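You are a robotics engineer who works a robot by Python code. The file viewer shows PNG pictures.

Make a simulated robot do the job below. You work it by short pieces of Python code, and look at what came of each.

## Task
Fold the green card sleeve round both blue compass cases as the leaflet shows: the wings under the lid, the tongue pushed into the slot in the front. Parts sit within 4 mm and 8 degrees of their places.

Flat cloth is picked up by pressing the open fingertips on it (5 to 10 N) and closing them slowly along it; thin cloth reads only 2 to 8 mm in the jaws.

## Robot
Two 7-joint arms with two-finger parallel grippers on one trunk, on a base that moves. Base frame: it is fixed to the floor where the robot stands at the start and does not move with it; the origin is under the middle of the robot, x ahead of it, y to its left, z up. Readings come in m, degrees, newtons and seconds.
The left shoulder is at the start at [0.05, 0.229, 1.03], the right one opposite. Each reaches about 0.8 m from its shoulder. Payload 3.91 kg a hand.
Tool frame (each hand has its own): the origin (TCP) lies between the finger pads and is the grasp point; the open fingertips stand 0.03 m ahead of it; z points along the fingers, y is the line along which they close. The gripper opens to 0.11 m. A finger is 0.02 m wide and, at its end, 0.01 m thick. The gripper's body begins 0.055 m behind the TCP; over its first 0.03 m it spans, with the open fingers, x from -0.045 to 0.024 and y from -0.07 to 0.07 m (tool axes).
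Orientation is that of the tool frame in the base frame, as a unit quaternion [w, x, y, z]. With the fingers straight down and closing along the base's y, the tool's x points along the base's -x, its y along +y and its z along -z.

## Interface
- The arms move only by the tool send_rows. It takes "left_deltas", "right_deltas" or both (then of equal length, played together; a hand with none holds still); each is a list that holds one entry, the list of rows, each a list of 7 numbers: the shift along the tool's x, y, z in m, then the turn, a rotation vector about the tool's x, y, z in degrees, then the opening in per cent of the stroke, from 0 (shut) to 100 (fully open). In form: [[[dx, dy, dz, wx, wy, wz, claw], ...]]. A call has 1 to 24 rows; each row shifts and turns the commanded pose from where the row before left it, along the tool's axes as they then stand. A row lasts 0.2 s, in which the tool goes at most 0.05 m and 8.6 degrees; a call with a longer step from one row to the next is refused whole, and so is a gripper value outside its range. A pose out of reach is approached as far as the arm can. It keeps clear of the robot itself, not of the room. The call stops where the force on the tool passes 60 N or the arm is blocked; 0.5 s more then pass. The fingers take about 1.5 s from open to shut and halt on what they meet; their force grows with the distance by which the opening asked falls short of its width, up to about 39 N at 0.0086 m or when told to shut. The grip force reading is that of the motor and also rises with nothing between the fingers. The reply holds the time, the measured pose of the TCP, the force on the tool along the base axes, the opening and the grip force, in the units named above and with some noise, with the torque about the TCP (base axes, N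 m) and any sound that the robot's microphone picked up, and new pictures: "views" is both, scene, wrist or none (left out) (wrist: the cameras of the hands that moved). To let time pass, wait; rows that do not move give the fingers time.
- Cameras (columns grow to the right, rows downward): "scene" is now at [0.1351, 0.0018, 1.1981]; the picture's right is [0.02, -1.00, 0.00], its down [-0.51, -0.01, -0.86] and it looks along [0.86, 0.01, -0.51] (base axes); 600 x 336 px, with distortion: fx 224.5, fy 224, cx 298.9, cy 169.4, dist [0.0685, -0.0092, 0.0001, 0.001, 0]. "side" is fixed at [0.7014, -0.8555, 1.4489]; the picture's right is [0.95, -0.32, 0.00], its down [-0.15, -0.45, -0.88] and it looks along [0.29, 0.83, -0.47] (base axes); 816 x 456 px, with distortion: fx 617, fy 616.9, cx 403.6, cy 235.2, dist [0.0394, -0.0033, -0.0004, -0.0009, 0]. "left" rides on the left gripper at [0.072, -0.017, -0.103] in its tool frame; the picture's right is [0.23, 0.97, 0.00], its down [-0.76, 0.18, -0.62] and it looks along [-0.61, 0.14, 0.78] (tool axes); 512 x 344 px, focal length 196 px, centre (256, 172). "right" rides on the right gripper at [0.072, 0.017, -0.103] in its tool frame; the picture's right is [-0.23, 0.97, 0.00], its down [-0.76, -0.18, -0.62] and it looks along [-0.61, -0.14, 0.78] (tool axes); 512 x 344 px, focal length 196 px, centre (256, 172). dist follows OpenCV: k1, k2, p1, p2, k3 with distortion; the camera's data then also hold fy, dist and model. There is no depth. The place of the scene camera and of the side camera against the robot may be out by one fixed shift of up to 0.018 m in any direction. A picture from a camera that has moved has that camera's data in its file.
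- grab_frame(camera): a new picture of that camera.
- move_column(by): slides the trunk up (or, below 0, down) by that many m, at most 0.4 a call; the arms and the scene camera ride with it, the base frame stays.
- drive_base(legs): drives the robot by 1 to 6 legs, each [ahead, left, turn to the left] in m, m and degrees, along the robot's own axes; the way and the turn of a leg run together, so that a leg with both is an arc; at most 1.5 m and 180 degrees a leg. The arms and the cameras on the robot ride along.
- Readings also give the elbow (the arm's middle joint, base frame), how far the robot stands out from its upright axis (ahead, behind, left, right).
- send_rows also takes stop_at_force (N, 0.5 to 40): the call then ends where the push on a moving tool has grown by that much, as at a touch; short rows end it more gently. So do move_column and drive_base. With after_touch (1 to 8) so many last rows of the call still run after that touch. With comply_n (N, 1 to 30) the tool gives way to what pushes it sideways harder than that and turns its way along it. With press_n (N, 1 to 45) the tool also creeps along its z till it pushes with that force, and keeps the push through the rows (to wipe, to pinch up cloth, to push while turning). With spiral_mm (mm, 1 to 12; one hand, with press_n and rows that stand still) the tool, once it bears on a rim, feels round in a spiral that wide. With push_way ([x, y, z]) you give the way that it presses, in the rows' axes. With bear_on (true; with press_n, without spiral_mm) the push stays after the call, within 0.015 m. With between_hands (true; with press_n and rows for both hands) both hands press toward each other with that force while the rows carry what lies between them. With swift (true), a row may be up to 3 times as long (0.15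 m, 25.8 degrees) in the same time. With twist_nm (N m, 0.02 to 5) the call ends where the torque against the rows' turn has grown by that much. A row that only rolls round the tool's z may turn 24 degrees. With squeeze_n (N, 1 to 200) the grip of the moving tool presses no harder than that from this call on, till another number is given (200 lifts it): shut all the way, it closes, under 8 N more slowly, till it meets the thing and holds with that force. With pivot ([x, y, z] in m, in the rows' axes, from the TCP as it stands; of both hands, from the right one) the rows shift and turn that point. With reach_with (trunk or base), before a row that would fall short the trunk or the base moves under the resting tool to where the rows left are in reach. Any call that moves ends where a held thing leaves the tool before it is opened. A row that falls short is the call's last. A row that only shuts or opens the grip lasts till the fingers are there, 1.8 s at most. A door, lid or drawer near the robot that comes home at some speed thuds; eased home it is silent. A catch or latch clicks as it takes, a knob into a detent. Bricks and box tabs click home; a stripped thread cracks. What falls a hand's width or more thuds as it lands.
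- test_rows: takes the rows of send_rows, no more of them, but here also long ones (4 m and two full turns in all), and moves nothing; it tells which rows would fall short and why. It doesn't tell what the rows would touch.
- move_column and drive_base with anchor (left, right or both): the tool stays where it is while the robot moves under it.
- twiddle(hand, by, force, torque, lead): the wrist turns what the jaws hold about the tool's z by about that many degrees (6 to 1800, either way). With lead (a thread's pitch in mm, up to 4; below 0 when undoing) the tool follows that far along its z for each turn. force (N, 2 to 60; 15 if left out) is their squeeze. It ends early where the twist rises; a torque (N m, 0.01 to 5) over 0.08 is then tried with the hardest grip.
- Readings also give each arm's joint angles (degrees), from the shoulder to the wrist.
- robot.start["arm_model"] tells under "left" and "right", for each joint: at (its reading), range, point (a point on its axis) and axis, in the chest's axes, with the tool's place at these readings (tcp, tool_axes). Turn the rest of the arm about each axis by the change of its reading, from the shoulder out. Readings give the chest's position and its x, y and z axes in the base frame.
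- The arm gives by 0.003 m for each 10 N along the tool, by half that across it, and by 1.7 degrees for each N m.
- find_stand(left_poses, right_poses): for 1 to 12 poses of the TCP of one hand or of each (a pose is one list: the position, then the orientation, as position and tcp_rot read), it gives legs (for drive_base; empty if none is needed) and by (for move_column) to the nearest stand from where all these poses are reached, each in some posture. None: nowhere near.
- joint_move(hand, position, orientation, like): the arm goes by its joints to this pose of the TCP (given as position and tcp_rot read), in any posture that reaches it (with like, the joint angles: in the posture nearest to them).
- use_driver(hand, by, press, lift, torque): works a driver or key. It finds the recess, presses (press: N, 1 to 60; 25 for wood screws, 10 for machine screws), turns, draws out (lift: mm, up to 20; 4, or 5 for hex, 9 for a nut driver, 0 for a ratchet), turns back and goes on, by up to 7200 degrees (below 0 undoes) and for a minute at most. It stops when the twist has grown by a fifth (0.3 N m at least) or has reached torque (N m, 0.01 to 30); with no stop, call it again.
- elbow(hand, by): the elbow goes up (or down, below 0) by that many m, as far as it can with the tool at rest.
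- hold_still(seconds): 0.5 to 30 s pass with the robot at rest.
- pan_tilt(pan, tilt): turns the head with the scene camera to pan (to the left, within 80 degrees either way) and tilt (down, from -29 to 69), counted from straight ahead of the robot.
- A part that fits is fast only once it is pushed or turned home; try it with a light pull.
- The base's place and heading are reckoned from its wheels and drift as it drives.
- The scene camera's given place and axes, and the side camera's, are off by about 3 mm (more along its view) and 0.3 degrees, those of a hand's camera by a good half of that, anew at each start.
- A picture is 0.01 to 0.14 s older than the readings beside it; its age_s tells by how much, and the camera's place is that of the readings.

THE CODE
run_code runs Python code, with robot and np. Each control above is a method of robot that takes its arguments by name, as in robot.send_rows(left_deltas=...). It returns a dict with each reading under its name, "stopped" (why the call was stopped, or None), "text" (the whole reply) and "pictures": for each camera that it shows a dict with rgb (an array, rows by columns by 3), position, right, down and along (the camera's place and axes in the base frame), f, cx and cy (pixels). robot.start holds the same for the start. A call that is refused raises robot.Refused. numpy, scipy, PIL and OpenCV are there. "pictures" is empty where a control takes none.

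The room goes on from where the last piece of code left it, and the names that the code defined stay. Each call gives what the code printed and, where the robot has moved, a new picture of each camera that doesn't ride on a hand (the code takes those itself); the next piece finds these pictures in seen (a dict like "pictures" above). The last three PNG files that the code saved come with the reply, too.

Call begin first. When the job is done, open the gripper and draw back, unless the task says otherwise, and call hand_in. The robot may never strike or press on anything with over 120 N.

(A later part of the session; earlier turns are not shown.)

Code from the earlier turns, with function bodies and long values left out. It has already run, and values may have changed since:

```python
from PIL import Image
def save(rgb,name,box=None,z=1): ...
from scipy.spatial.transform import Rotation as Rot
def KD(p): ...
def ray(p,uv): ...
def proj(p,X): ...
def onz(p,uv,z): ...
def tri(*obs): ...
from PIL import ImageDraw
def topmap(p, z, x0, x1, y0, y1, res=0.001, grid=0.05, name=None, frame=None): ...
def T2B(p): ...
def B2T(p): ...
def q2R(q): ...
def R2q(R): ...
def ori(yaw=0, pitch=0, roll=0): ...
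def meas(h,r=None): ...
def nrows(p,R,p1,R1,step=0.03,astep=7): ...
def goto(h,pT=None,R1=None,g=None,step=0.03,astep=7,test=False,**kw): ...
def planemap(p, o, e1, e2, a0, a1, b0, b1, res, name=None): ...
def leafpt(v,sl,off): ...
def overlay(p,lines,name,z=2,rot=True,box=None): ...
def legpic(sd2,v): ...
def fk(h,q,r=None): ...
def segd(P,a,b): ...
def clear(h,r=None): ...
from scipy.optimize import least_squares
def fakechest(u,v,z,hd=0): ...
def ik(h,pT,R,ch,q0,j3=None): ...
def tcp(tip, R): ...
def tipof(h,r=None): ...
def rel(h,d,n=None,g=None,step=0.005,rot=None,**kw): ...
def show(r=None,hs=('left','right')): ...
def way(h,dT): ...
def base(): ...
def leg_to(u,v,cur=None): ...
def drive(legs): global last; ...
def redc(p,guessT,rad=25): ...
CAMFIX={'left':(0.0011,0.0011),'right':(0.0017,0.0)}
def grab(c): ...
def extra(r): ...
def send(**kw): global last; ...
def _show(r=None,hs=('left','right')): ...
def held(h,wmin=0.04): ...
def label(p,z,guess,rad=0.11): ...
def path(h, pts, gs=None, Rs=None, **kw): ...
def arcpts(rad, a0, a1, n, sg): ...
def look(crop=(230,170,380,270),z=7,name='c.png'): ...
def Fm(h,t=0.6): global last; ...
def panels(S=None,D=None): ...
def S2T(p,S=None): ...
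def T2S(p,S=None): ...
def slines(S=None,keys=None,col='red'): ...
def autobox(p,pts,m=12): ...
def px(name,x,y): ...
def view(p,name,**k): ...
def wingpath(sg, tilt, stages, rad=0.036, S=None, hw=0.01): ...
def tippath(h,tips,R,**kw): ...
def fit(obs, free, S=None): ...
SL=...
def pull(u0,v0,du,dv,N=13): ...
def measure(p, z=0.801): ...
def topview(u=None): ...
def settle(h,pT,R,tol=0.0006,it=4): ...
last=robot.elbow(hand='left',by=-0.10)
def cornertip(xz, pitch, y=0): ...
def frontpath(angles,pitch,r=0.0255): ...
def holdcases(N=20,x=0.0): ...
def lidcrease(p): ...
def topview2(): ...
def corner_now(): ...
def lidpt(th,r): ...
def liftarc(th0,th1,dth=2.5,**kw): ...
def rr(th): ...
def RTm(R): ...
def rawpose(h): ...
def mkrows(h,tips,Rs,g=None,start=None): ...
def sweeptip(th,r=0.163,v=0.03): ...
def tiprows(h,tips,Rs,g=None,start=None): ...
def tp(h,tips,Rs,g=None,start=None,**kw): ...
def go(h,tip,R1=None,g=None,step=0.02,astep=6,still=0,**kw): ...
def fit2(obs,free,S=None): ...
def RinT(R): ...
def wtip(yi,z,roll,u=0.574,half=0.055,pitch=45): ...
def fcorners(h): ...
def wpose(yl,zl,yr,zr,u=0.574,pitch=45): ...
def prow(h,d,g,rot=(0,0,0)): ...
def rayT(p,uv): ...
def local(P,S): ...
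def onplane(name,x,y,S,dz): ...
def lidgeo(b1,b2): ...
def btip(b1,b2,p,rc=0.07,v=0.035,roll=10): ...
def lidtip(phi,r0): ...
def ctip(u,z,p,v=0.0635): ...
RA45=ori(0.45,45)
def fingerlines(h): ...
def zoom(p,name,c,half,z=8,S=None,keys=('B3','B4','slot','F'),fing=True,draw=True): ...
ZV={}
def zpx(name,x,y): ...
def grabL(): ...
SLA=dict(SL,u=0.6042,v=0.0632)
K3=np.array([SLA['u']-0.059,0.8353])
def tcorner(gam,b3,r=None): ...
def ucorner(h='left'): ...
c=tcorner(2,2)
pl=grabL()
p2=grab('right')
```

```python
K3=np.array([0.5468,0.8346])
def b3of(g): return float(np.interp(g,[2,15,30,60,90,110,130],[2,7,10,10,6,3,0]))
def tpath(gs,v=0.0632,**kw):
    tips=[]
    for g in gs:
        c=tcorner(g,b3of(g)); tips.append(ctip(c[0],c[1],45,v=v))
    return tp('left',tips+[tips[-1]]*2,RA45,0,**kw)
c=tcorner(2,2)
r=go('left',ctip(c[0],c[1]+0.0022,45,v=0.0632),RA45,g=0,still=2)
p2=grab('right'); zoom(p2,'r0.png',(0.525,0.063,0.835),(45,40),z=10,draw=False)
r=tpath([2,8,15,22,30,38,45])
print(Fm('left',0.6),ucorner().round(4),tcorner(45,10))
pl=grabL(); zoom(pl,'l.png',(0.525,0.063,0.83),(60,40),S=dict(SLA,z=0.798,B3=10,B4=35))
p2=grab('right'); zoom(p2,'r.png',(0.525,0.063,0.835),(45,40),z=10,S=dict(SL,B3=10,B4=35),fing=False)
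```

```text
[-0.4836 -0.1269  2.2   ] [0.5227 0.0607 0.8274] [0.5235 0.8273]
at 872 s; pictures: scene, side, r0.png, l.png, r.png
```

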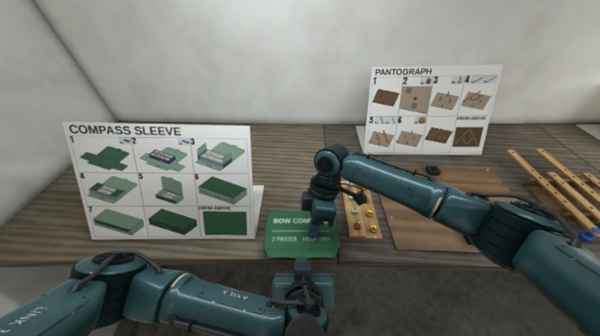

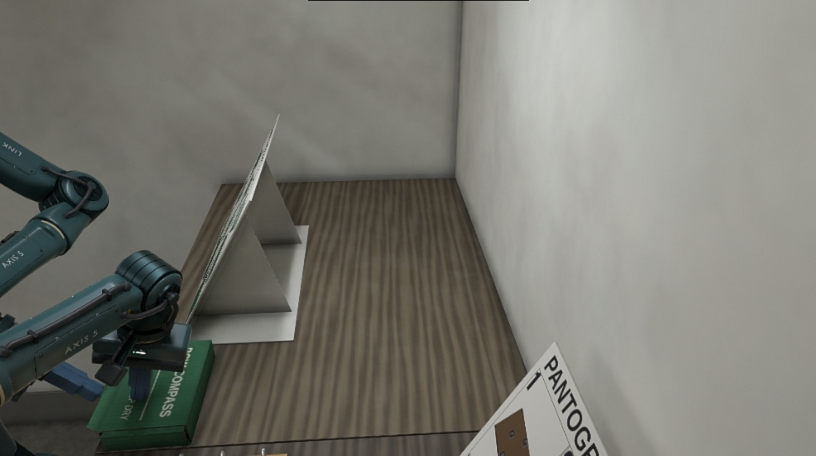

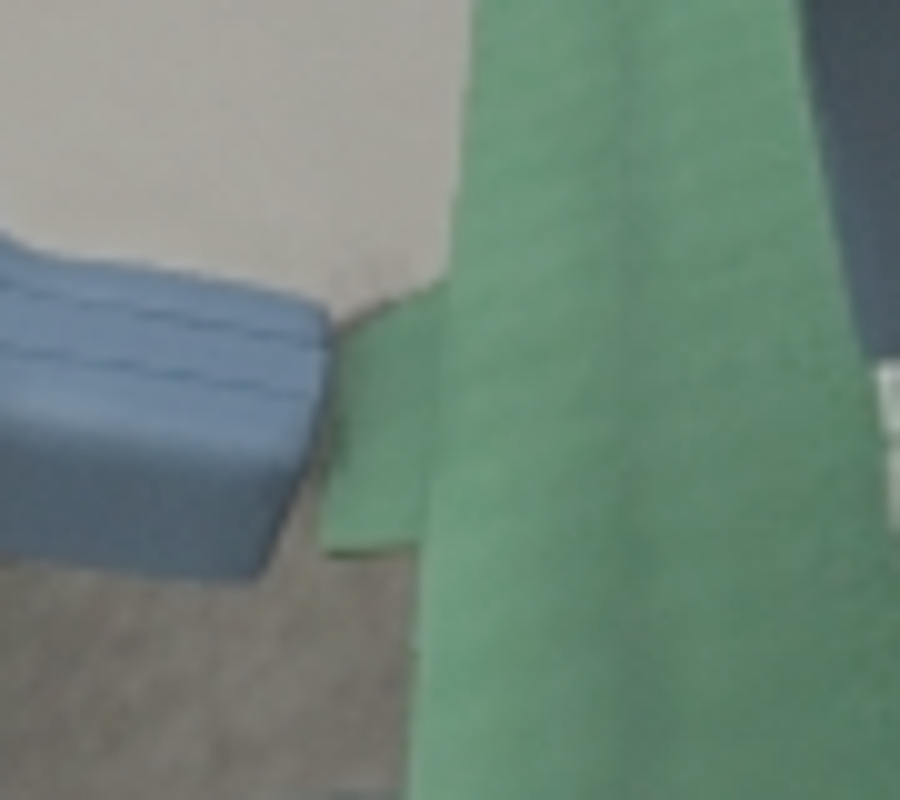

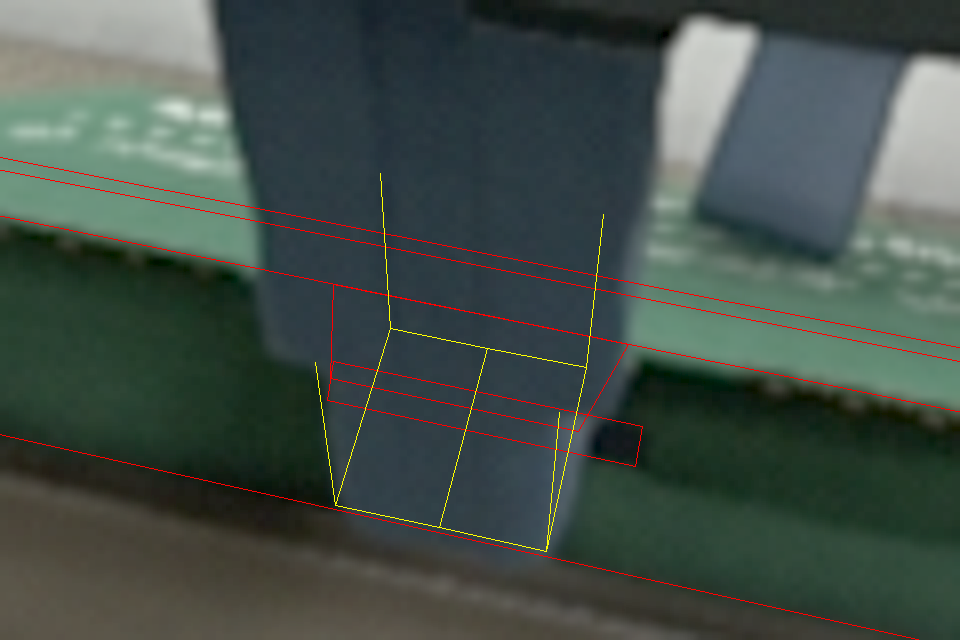

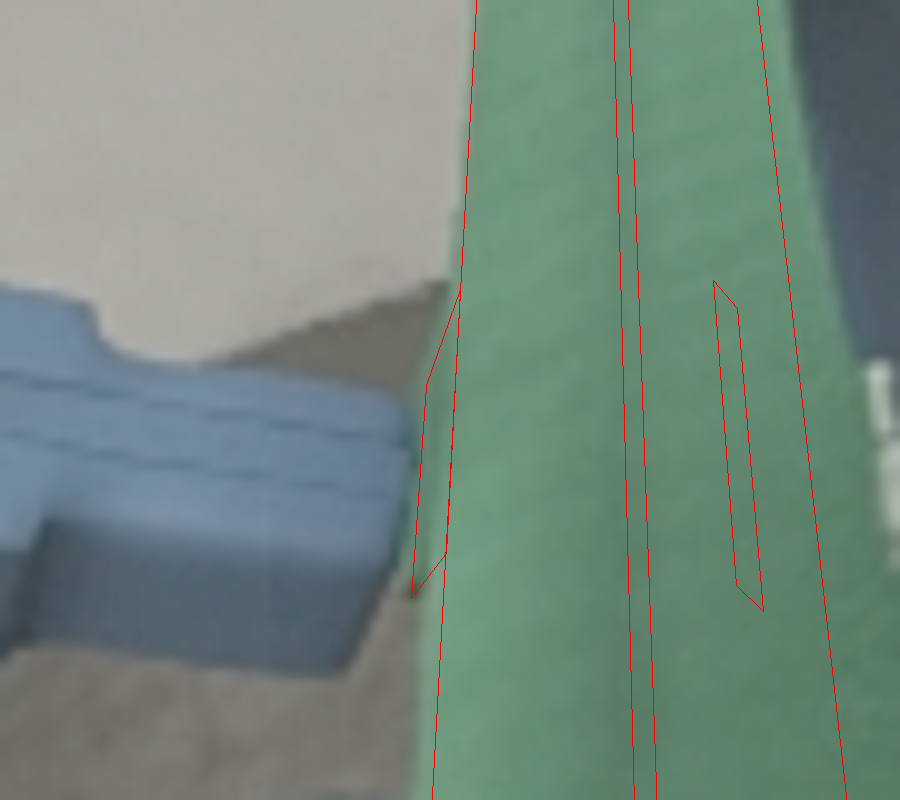

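```python
r=tpath([52,60,68,76,84,90,95],v=0.0622)
print(Fm('left',0.6),ucorner().round(4),tcorner(95,b3of(95)))
pl=grabL(); zoom(pl,'l.png',(0.525,0.063,0.83),(60,40),S=dict(SLA,z=0.7975,B3=6,B4=89))
p2=grab('right'); zoom(p2,'r.png',(0.525,0.063,0.835),(45,40),z=10,S=dict(SL,B3=6,B4=89),fing=True)
p=grab('side'); save(p['rgb'],'s.png',(50,360,150,456),9)
```

```text
[-1.0386 -0.3759  0.5   ] [0.5288 0.0619 0.8254] [0.5287 0.8256]
at 874 s; pictures: scene, side, l.png, r.png, s.png
```

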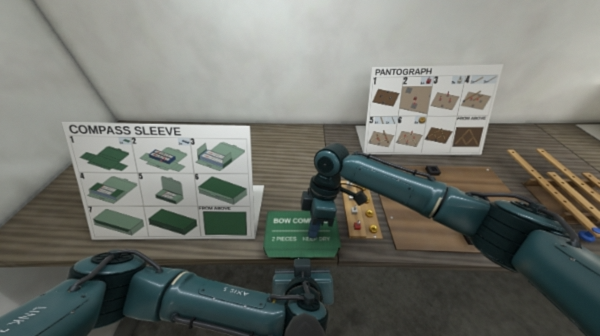

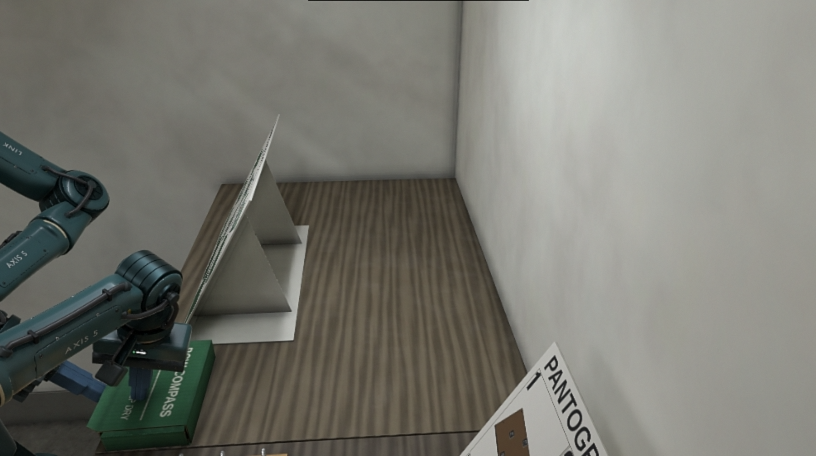

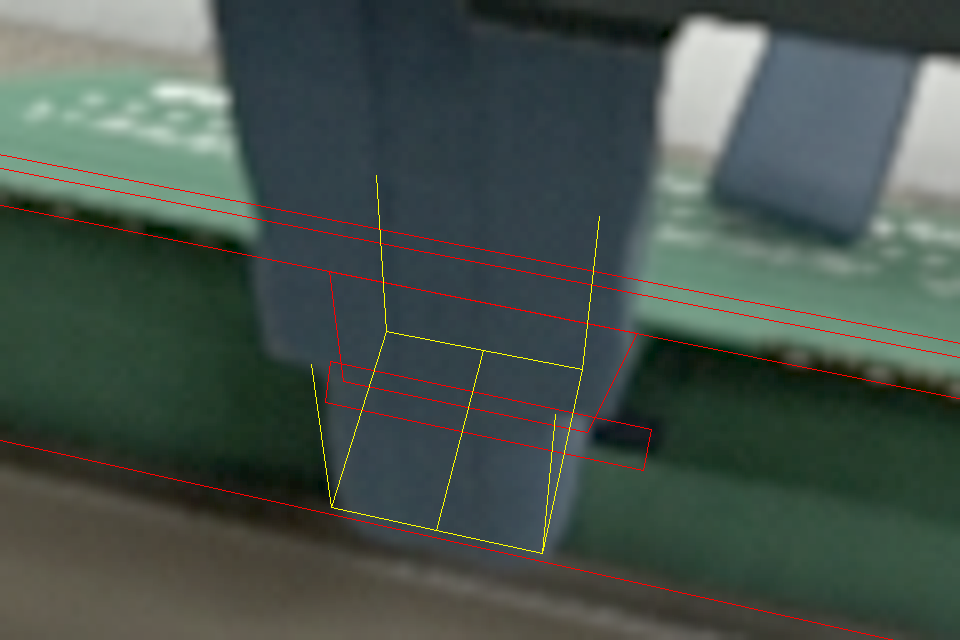

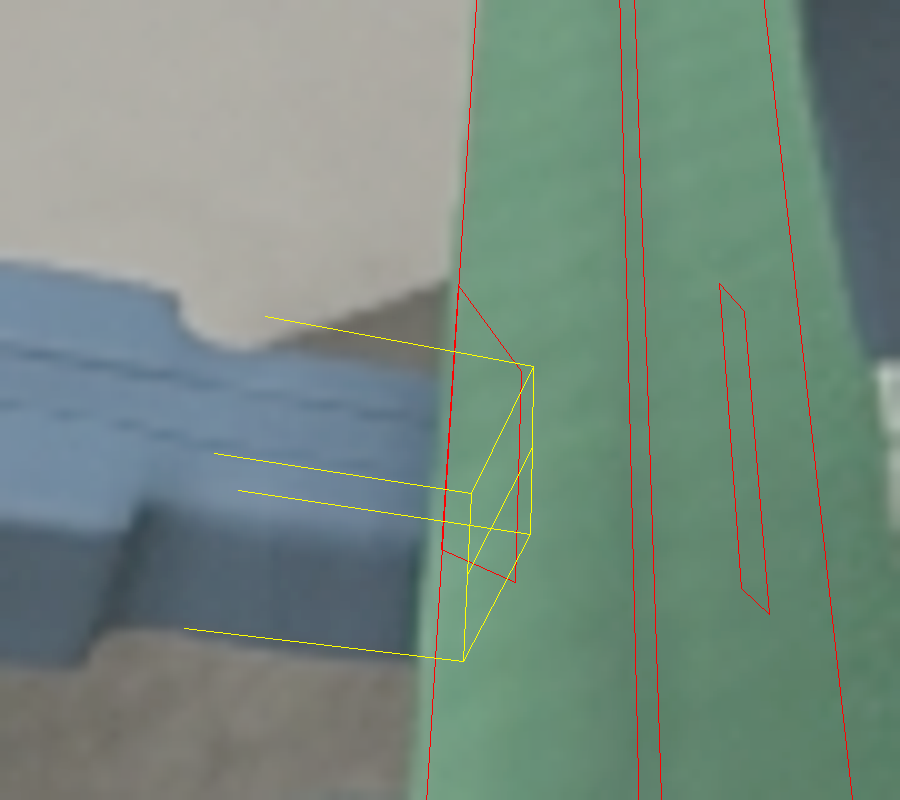

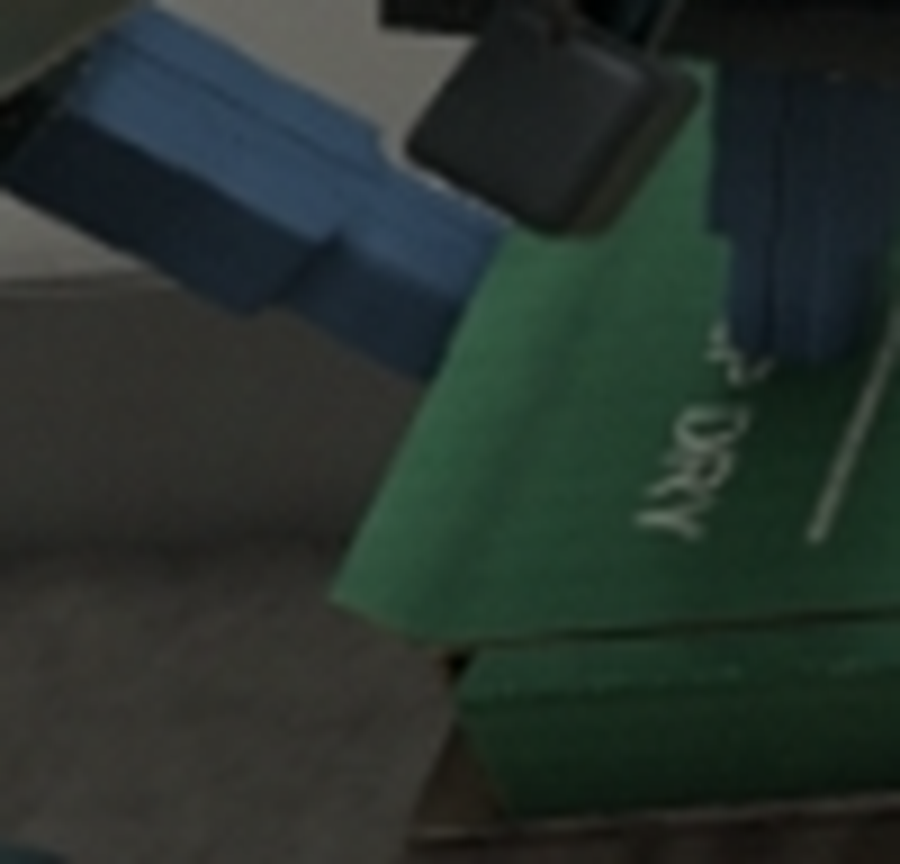

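```python
r=tpath([102,109,116,123,130],v=0.0622)
print(Fm('left',1.0),ucorner().round(4),tcorner(130,b3of(130)))
pl=grabL(); zoom(pl,'l0.png',(0.525,0.063,0.83),(60,40),S=dict(SLA,z=0.7975,B3=2,B4=128))
print(Fm('left',8.0),ucorner().round(4))
c=ucorner()
r=tp('left',[ctip(c[0]-d,c[2]-dz,45,v=0.0622) for d,dz in [(0.002,0.001),(0.004,0.0015),(0.007,0.0015),(0.012,0.001),(0.02,0),(0.03,-0.002)]],RA45,0)
r=go('left',ctip(0.50,0.828,55,v=0.0632),ori(0.45,55),g=80,step=0.005,still=7)
show()
pl=grabL(); zoom(pl,'l.png',(0.535,0.063,0.825),(45,30),z=11,S=dict(SLA,z=0.7975,B3=3,B4=100),draw=False)
zoom(pl,'l2.png',(0.535,0.063,0.825),(45,30),z=11,S=dict(SLA,z=0.7975,B3=3,B4=100))
```

```text
[-1.5064  0.2251 -2.7   ] [0.5341 0.0638 0.8276] [0.5329 0.8287]
[-1.573  -0.3093 -2.4   ] [0.5341 0.0638 0.8276]
left TCP [0.4699 0.0614 0.837 ] tip [0.4946 0.0614 0.82  ] z [ 0.823  0.    -0.568] y [-0.002  1.    -0.002] F [ 0.1 -0.1 -0.8] w 0.0882 gf 0.0 elb [0.41 0.35 0.98] j [40, 12, -108, 111, -18, -104, 105]
right TCP [0.59   0.0315 0.8662] tip [0.5819 0.0366 0.8378] z [-0.272  0.17  -0.947] y [-0.962 -0.057  0.266] F [ 0.5  0.2 12.3] w 0.0003 gf 30.3 elb [ 0.46 -0.24  1.06] j [57, 18, -73, 80, 77, -89, -35]
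    clr left upper 0.243 fore 0.243 hand 0.177 cam 0.274 SW 0.377
    clr right upper 0.496 fore 0.209 hand 0.166 cam 0.256 SW 0.493
at 888 s; pictures: scene, side, l0.png, l.png, l2.png
```

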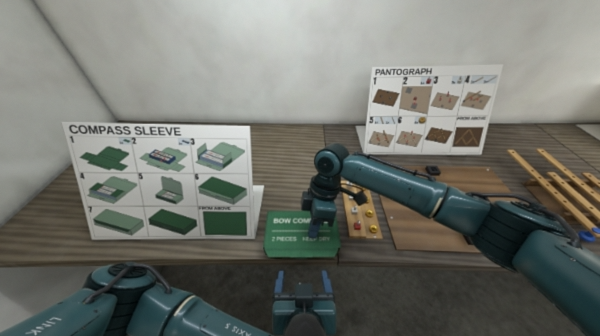

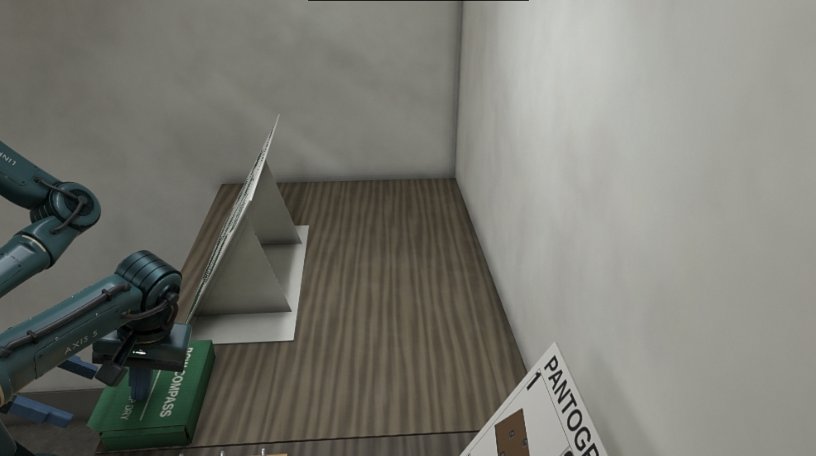

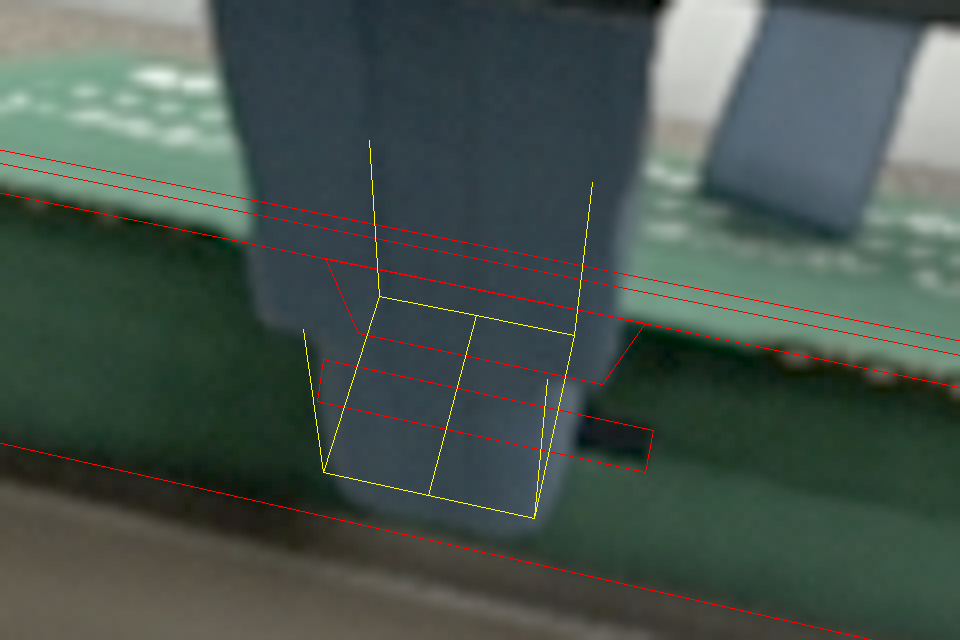

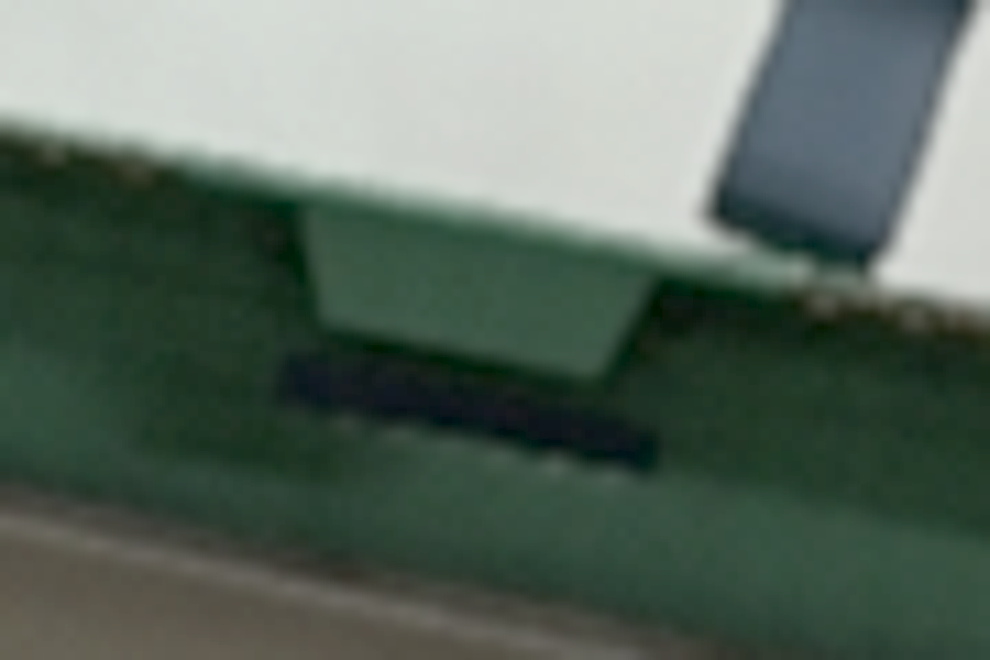

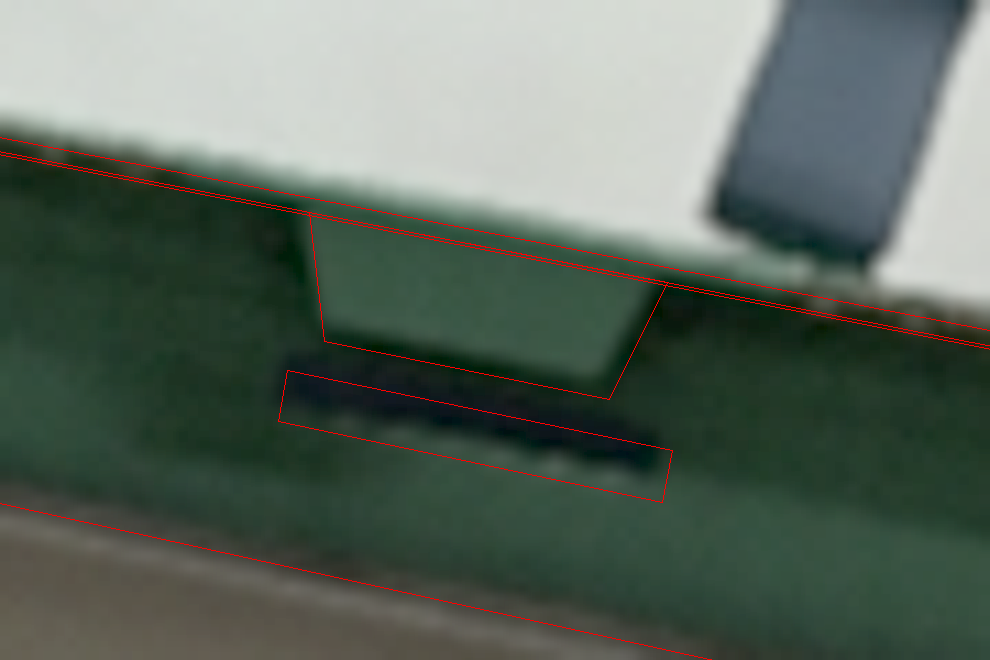

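```python
R1=ori(0.45,58)
r=go('left',(0.495,0.175,0.818),R1,g=0,step=0.012,still=2)
r=go('left',(0.53,0.185,0.820),R1,g=0,step=0.008,still=2)
show(None,('left',))
Fm('left',0.5)
pa=grabL(); zoom(pa,'la.png',(0.532,0.063,0.825),(40,28),z=12,draw=False)
r=go('left',(0.495,0.175,0.818),R1,g=0,step=0.012)
r=go('left',(0.495,-0.035,0.818),R1,g=0,step=0.015,still=3)
show(None,('left',))
Fm('left',0.5)
pb=grabL(); zoom(pb,'lb.png',(0.532,0.063,0.825),(40,28),z=12,draw=False)
```

```text
left TCP [0.5062 0.1854 0.8366] tip [0.5316 0.1855 0.8207] z [ 0.847  0.003 -0.531] y [-0.008  1.    -0.007] F [-0.3  0.  -1.1] w 0.0 gf 30.6 elb [0.4  0.46 1.04] j [47, 35, -114, 122, -23, -92, 111]
    clr left upper 0.275 fore 0.273 hand 0.084 cam 0.202 SW 0.331
left TCP [ 0.4703 -0.0351  0.8308] tip [ 0.4957 -0.035   0.8149] z [ 0.848  0.005 -0.53 ] y [-0.009  1.    -0.005] F [-0.6 -0.6  0.6] w 0.0 gf 30.8 elb [0.39 0.25 0.97] j [37, -5, -107, 92, -18, -103, 104]
    clr left upper 0.248 fore 0.248 hand 0.257 cam 0.331 SW 0.451
at 898 s; pictures: scene, side, la.png, lb.png
```

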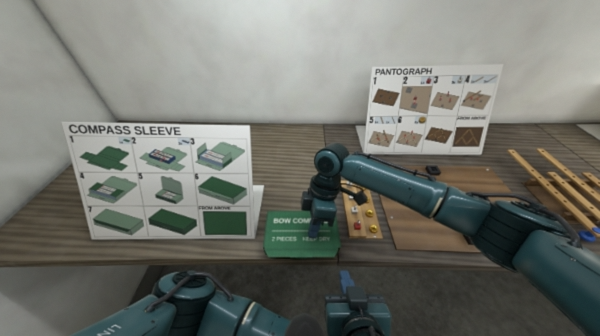

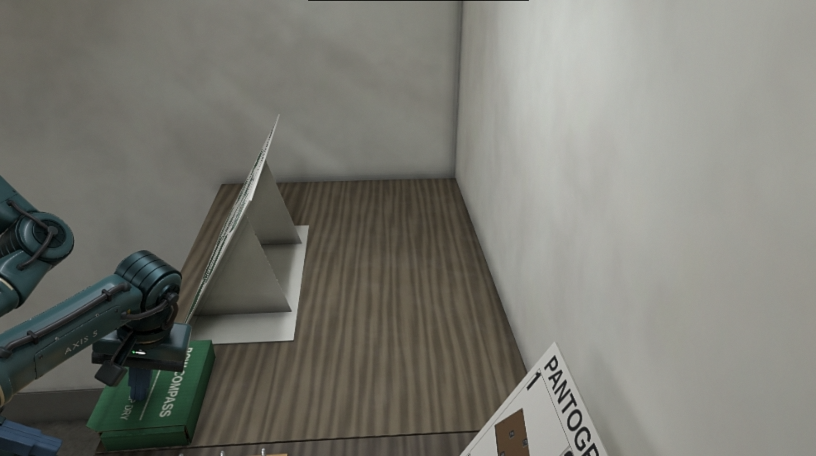

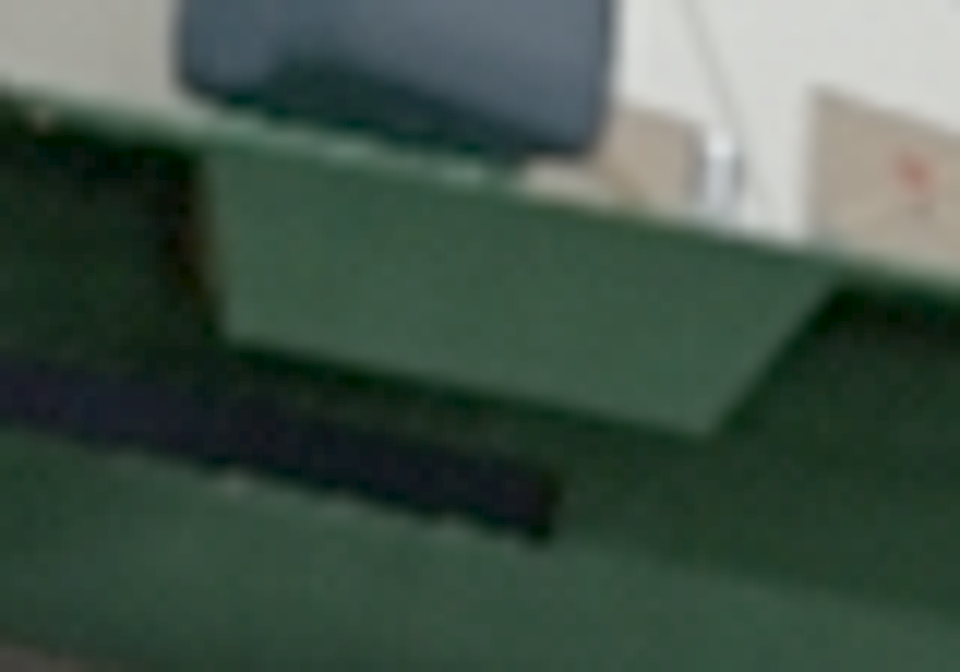

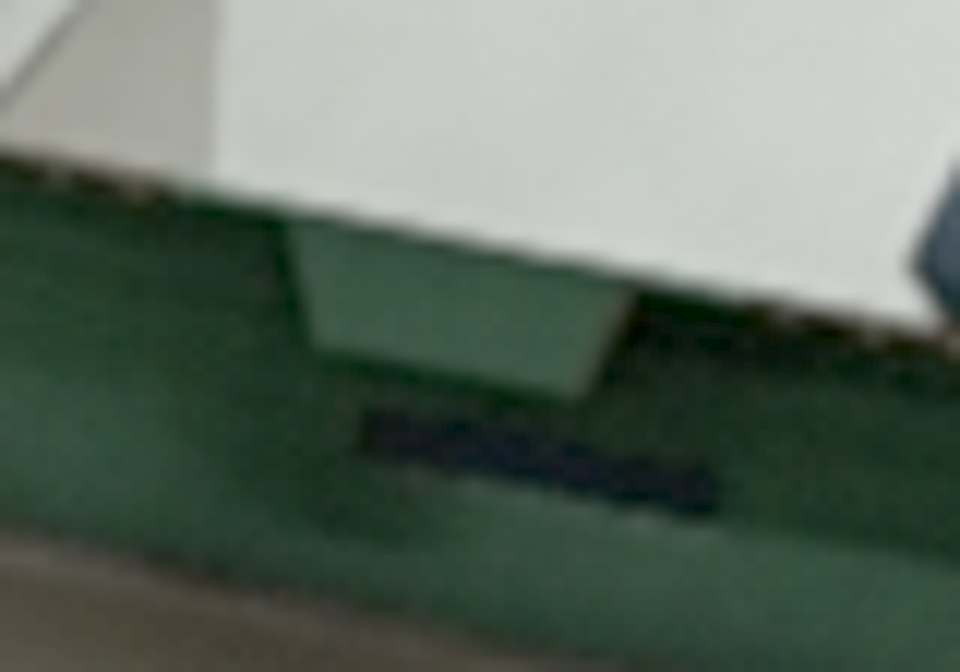

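```python
oa=[('B4',1,203,152),('B4',0,838,275),('B4',2,228,335),('B4',3,705,435),('slot',3,560,472),('slot',0,548,545)]
ob=[('B4',1,286,222),('B4',0,636,292),('B4',2,316,345),('B4',3,578,400),('slot',2,368,408),('slot',3,724,472),('slot',1,360,452),('slot',0,716,515)]
OA=[(k,i,zpx('la.png',x,y)) for k,i,x,y in oa]; OB=[(k,i,zpx('lb.png',x,y)) for k,i,x,y in ob]
def f(x):
    out=[]
    for O,dv,dz in [(OA,0,x[4]),(OB,0,x[5])]:
        S=dict(SLA,u=0.604+x[0]*1e-3,v=0.063+x[1]*1e-3,B3=x[2],B4=x[3],z=0.7985+dz*1e-3,F=x[6]); P=panels(S)
        out+= [np.ravel(proj(p,T2B(np.array(P[k][i]))))[:2]-np.array(uv) for k,i,(p,uv) in O]
    return np.concatenate(out)
o=least_squares(f,[0,0,3,100,0,0,84]); print(o.x.round(2),o.fun.round(1))
Sf=dict(SLA,u=0.604+o.x[0]*1e-3,v=0.063+o.x[1]*1e-3,B3=o.x[2],B4=o.x[3],z=0.7985+o.x[4]*1e-3,F=o.x[6])
print({k:np.round(np.array(v),4).tolist() for k,v in panels(Sf).items() if k in('B4','slot')})
zoom(pa,'la2.png',(0.532,0.063,0.825),(40,28),z=12,S=Sf,fing=False)
save(pb['rgb'][::-1,::-1],'lb2.png',(0,110,400,290),2.6)
```

```text
[ 2.04  0.76  5.8  99.67  0.23 -0.73 82.48] [-1.1  0.3  0.4  0.2  0.9 -0.4 -0.1 -0.7 -0.2  0.5  0.2  0.1 -0.7  0.5  0.7  0.8  0.  -0.2 -0.3 -0.2  0.4  0.7 -0.4 -0.4  0.5 -0.  -0.3 -1.3]
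{'slot': [[0.5499, 0.0449, 0.8121], [0.5497, 0.0819, 0.8121], [0.549, 0.0819, 0.8171], [0.5492, 0.0449, 0.8171]], 'B4': [[0.5287, 0.0478, 0.8319], [0.5285, 0.0788, 0.8319], [0.5315, 0.0758, 0.8213], [0.5316, 0.0508, 0.8213]]}
at 898 s; pictures: la2.png, lb2.png
```

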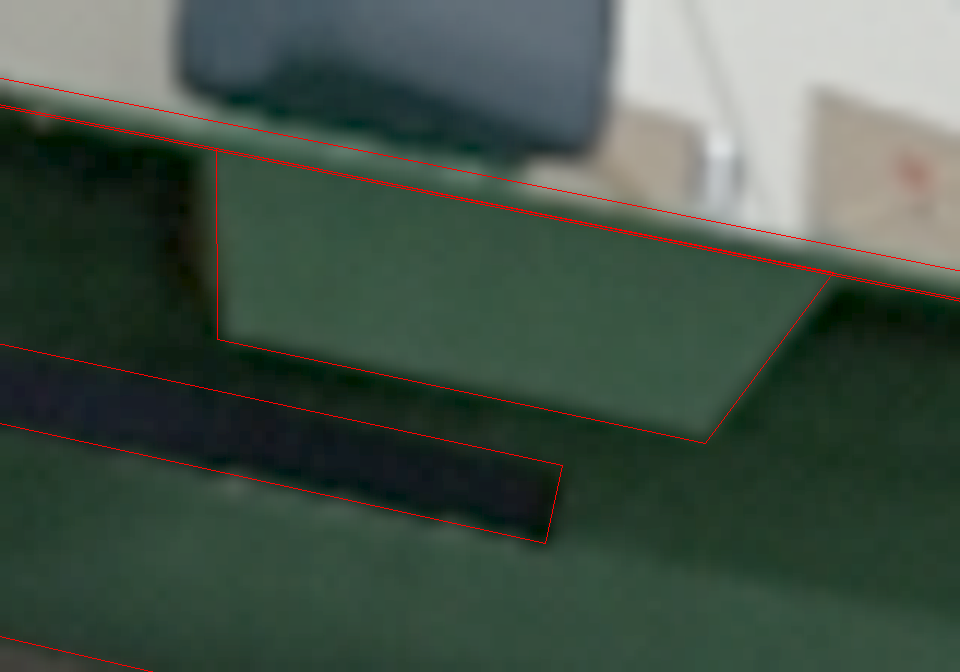

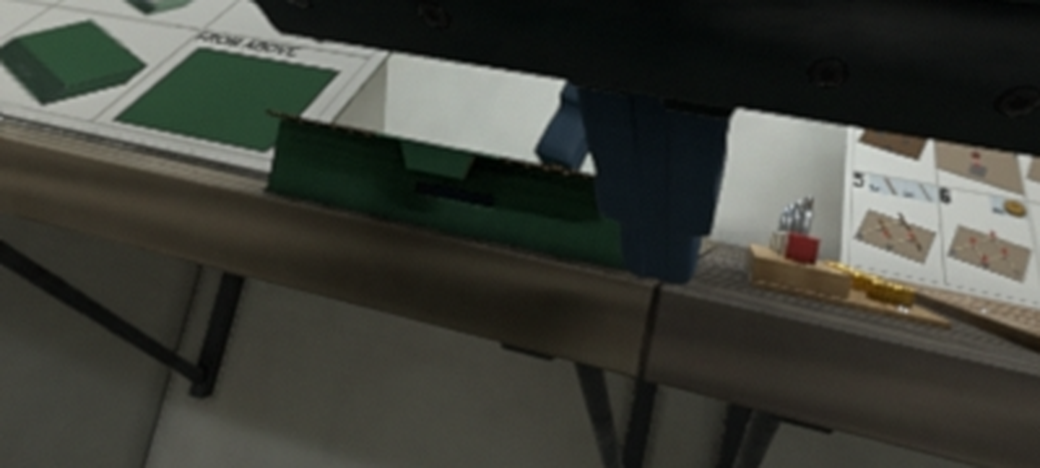

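```python
rows=[prow('right',(0,0,0),0)]*8
r=send(right_deltas=[rows],press_n=20,push_way=list(map(float,way('right',np.array([0,0,-1.0])))),bear_on=True)
K3=np.array([0.547,0.8346]); VA=0.0635
def fcorner(al,r=None):
    a=np.radians(al); e=np.array([-np.cos(a),-np.sin(a)]); no=np.array([-np.sin(a),np.cos(a)])
    if al<=45: return K3+0.0185*e+0.0007*no+0.005*np.array([0.7071,0.7071])
    r=0.0135+0.001*min(1,(al-45)/45) if r is None else r
    return K3+r*e+0.0003*no
r=go('left',ctip(0.495,0.845,45,v=VA),RA45,g=58,step=0.012,still=2)
c=fcorner(6)
r=go('left',ctip(c[0]-0.003,c[1]+0.008,45,v=VA),RA45,g=58,step=0.006,still=2)
r=go('left',ctip(c[0],c[1]+0.002,45,v=VA),RA45,g=58,step=0.003,still=2)
print(Fm('left',0.5),ucorner().round(4),c)
p2=grab('right'); zoom(p2,'r0.png',(0.53,0.063,0.835),(55,70),z=6,draw=False)
def fpath(als,**kw):
    tips=[ctip(*fcorner(a),45,v=VA) for a in als]
    return tp('left',tips+[tips[-1]]*2,RA45,58,**kw)
r=fpath([6,12,18,24,30,36,42,46])
print(Fm('left',0.6),ucorner().round(4),fcorner(46)); show()
SF=dict(SLA,u=0.606,v=0.0637,z=0.7982,F=83,B4=100)
pl=grabL(); zoom(pl,'l.png',(0.54,0.063,0.82),(45,30),z=11,S=dict(SF,B3=45),fing=False)
zoom(pl,'l1.png',(0.54,0.063,0.82),(45,30),z=11,draw=False)
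```

```text
[-0.1427 -0.2442  0.    ] [0.5313 0.0631 0.8399] [0.5321 0.8369]
[-3.6947  0.6849  5.7   ] [0.5369 0.0646 0.8278] [0.5374 0.8251]
left TCP [0.5087 0.0646 0.842 ] tip [0.5299 0.0645 0.8208] z [ 0.707 -0.003 -0.707] y [-0.004  1.    -0.008] F [-3.7  0.7  5.7] w 0.0633 gf 0.2 elb [0.41 0.36 0.99] j [42, 15, -97, 111, -4, -96, 97]
right TCP [0.5905 0.0316 0.8658] tip [0.5824 0.0367 0.8374] z [-0.27   0.17  -0.948] y [-0.963 -0.054  0.264] F [ 0.1 -0.5 20.6] w 0.0003 gf 30.0 elb [ 0.46 -0.24  1.06] j [57, 18, -73, 79, 77, -89, -35]
    clr left upper 0.242 fore 0.242 hand 0.156 cam 0.243 SW 0.375
    clr right upper 0.495 fore 0.209 hand 0.167 cam 0.256 SW 0.495
at 909 s; pictures: scene, side, r0.png, l.png, l1.png
```

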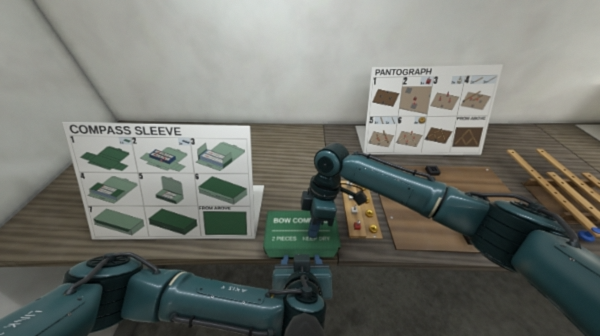

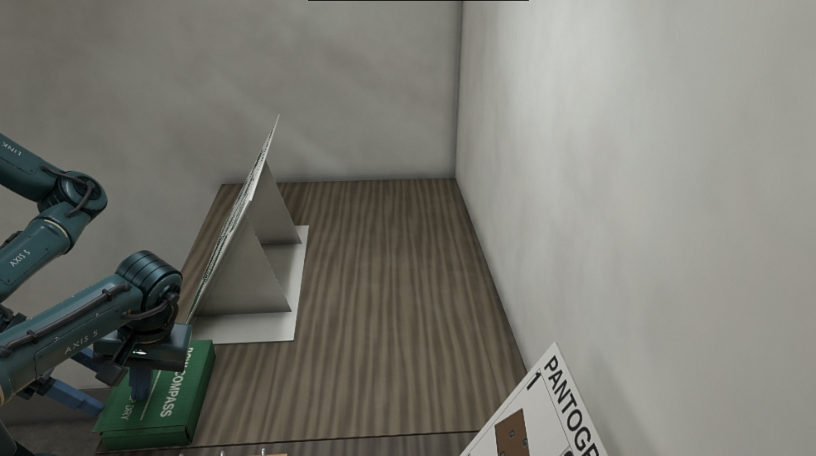

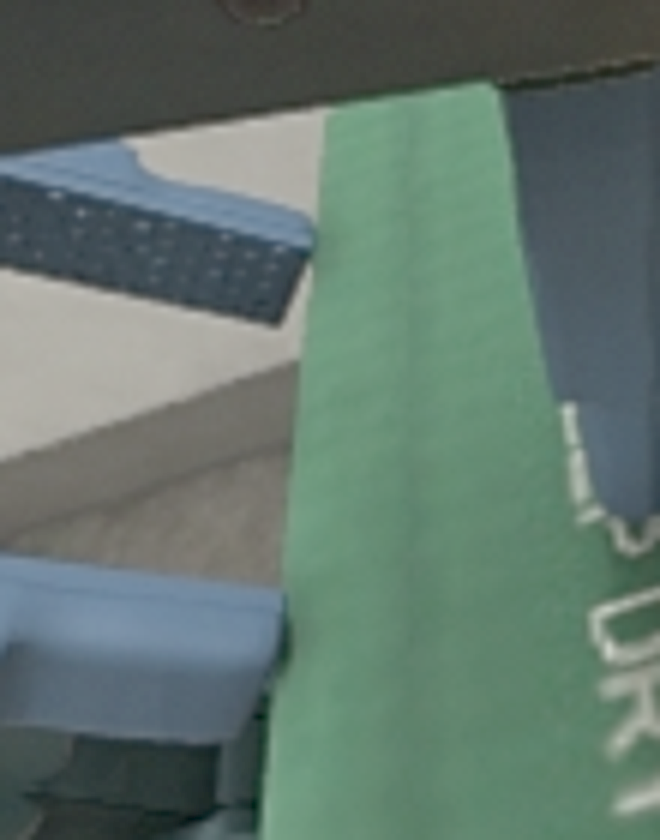

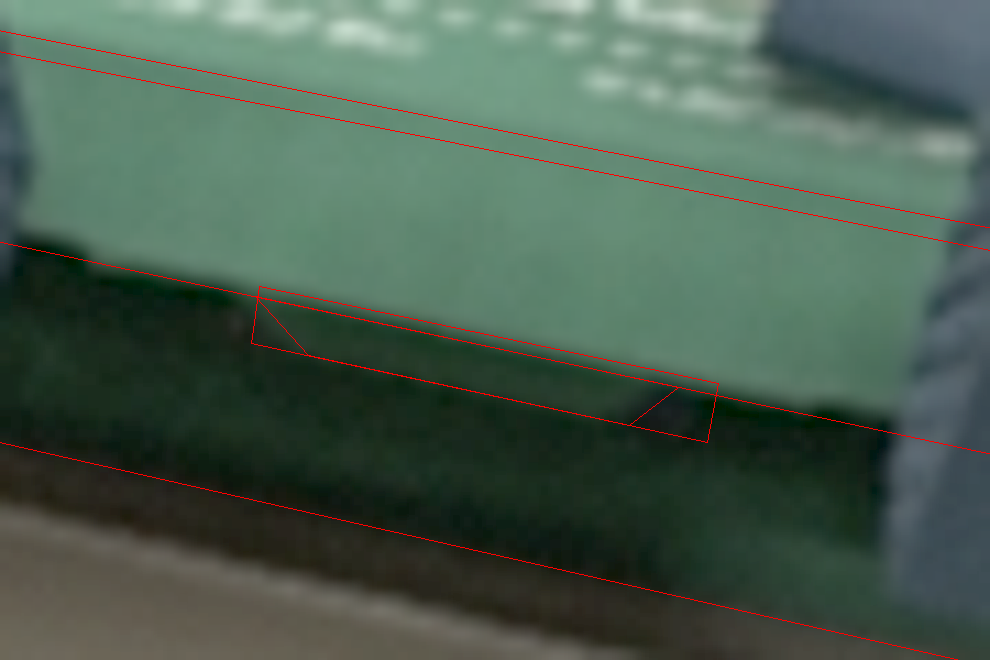

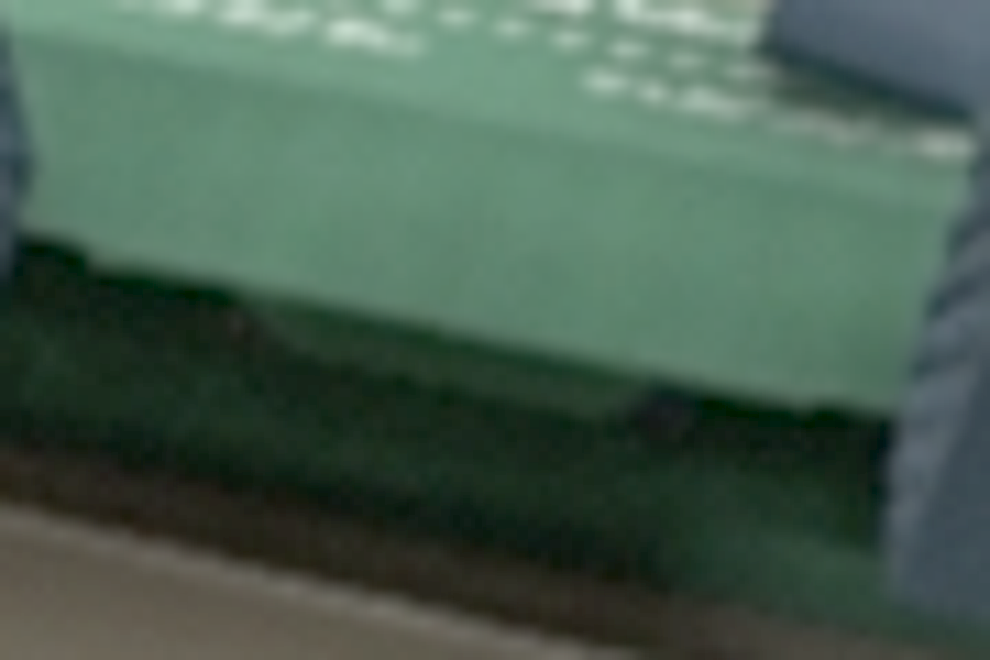

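```python
def fpath2(als,still=2,**kw):
    ps=[float(np.clip(a-2,45,55)) for a in als]
    tips=[ctip(*fcorner(a),p,v=0.0642) for a,p in zip(als,ps)]; Rs=[ori(0.45,p) for p in ps]
    return tp('left',tips+[tips[-1]]*still,Rs+[Rs[-1]]*still,58,**kw)
r=fpath2([40,43,46,49,52,55])
print(Fm('left',0.6),ucorner().round(4),fcorner(55))
pl=grabL(); zoom(pl,'l.png',(0.545,0.063,0.817),(32,20),z=15,S=dict(SF,B3=53),fing=False)
def zoomc(p,name,c,half,z=15,lo=10,hi=70):
    uv=np.ravel(proj(p,T2B(np.array(c,float))))[:2]
    box=(int(uv[0]-half[0]),int(uv[1]-half[1]),int(uv[0]+half[0]),int(uv[1]+half[1]))
    a=np.asarray(p['rgb']).astype(float)[box[1]:box[3],box[0]:box[2]]
    a=np.clip((a-lo)/(hi-lo),0,1)**0.8*255
    im=Image.fromarray(a.astype('uint8')); im=im.resize((im.width*z,im.height*z),Image.BICUBIC).rotate(180); im.save(name); ZV[name]=(p,box,z,im.size)
def avgL(n=6):
    ps=[grabL() for i in range(n)]; p=dict(ps[0]); p['rgb']=np.mean([np.asarray(q['rgb']).astype(float) for q in ps],0); return p
pl=avgL(); zoomc(pl,'l1.png',(0.545,0.063,0.817),(32,20),lo=0,hi=50)
```

```text
[-3.2159  1.224   7.9   ] [0.5389 0.0645 0.8244] [0.5389 0.8235]
at 911 s; pictures: scene, side, l.png, l1.png
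```

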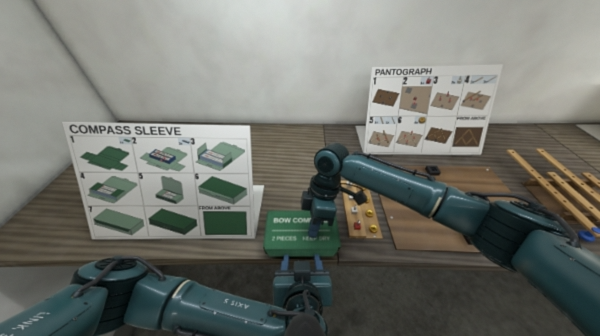

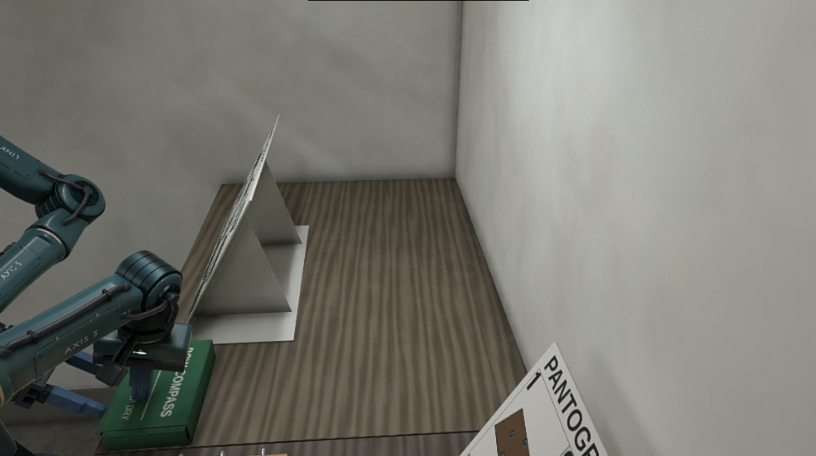

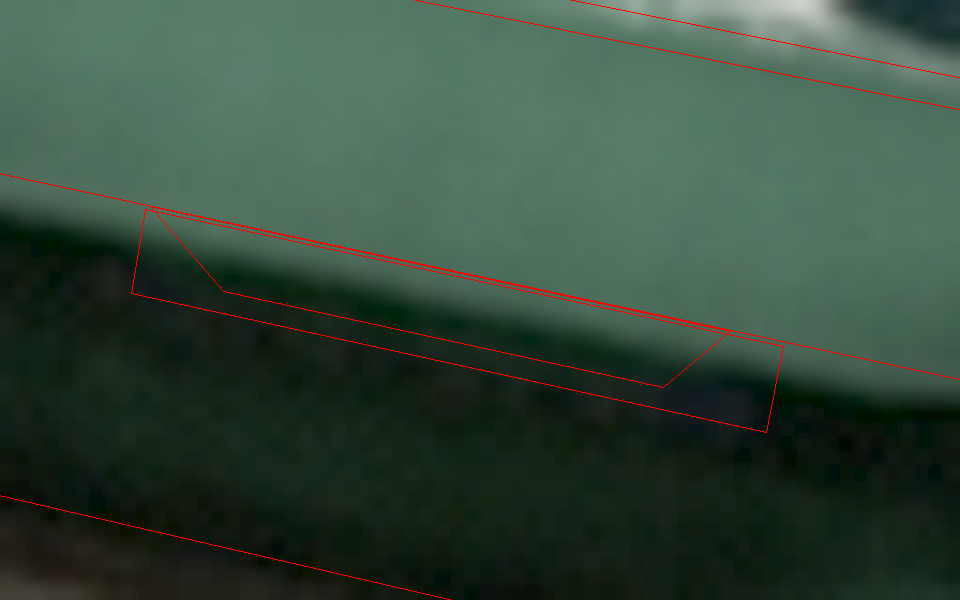

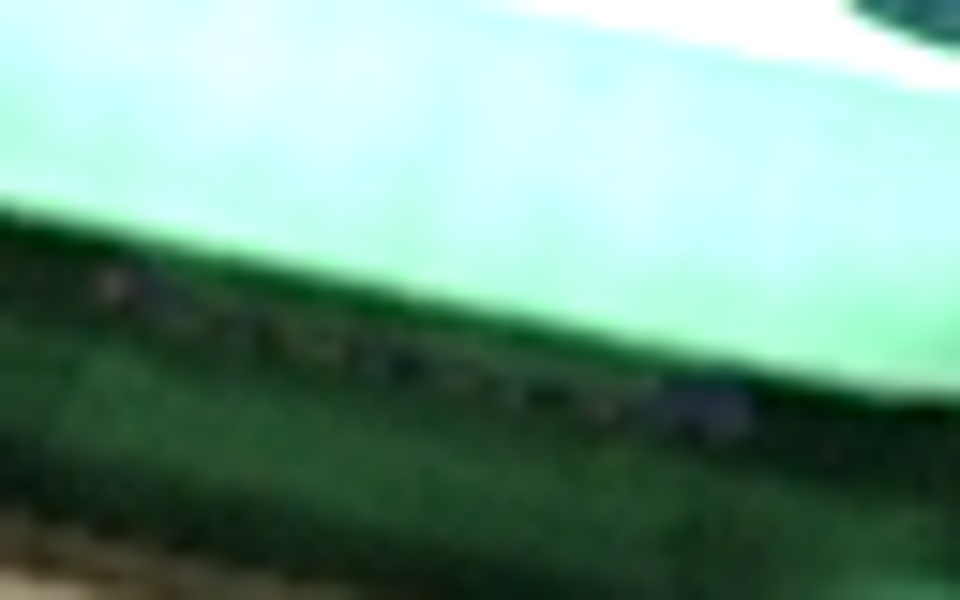

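```python
def fpath3(als,r_=0.0128,p=53,still=2,**kw):
    tips=[ctip(*fcorner(a,r_),p,v=0.0645) for a in als]
    return tp('left',tips+[tips[-1]]*still,ori(0.45,p),58,**kw)
r=fpath3([56,60,64,68,72,76],stop_at_force=8)
print(r['text'][:300] if r['stopped'] else '', [l for l in r['text'].split('\n') if 'sound' in l.lower() or 'click' in l.lower()])
print(Fm('left',0.6),ucorner().round(4),fcorner(76,0.0128))
pl=avgL(); zoomc(pl,'l1.png',(0.545,0.063,0.817),(40,25),z=12,lo=0,hi=90)
p=grab('side'); save(p['rgb'],'s.png',(60,380,150,456),10)
p2=grab('right'); zoom(p2,'r0.png',(0.545,0.0,0.835),(55,60),z=7,draw=False)
```

```text
[]
[-6.0526 -0.9676  5.7   ] [0.5422 0.0629 0.8208] [0.5436 0.8223]
at 914 s; pictures: scene, side, l1.png, s.png, r0.png
```

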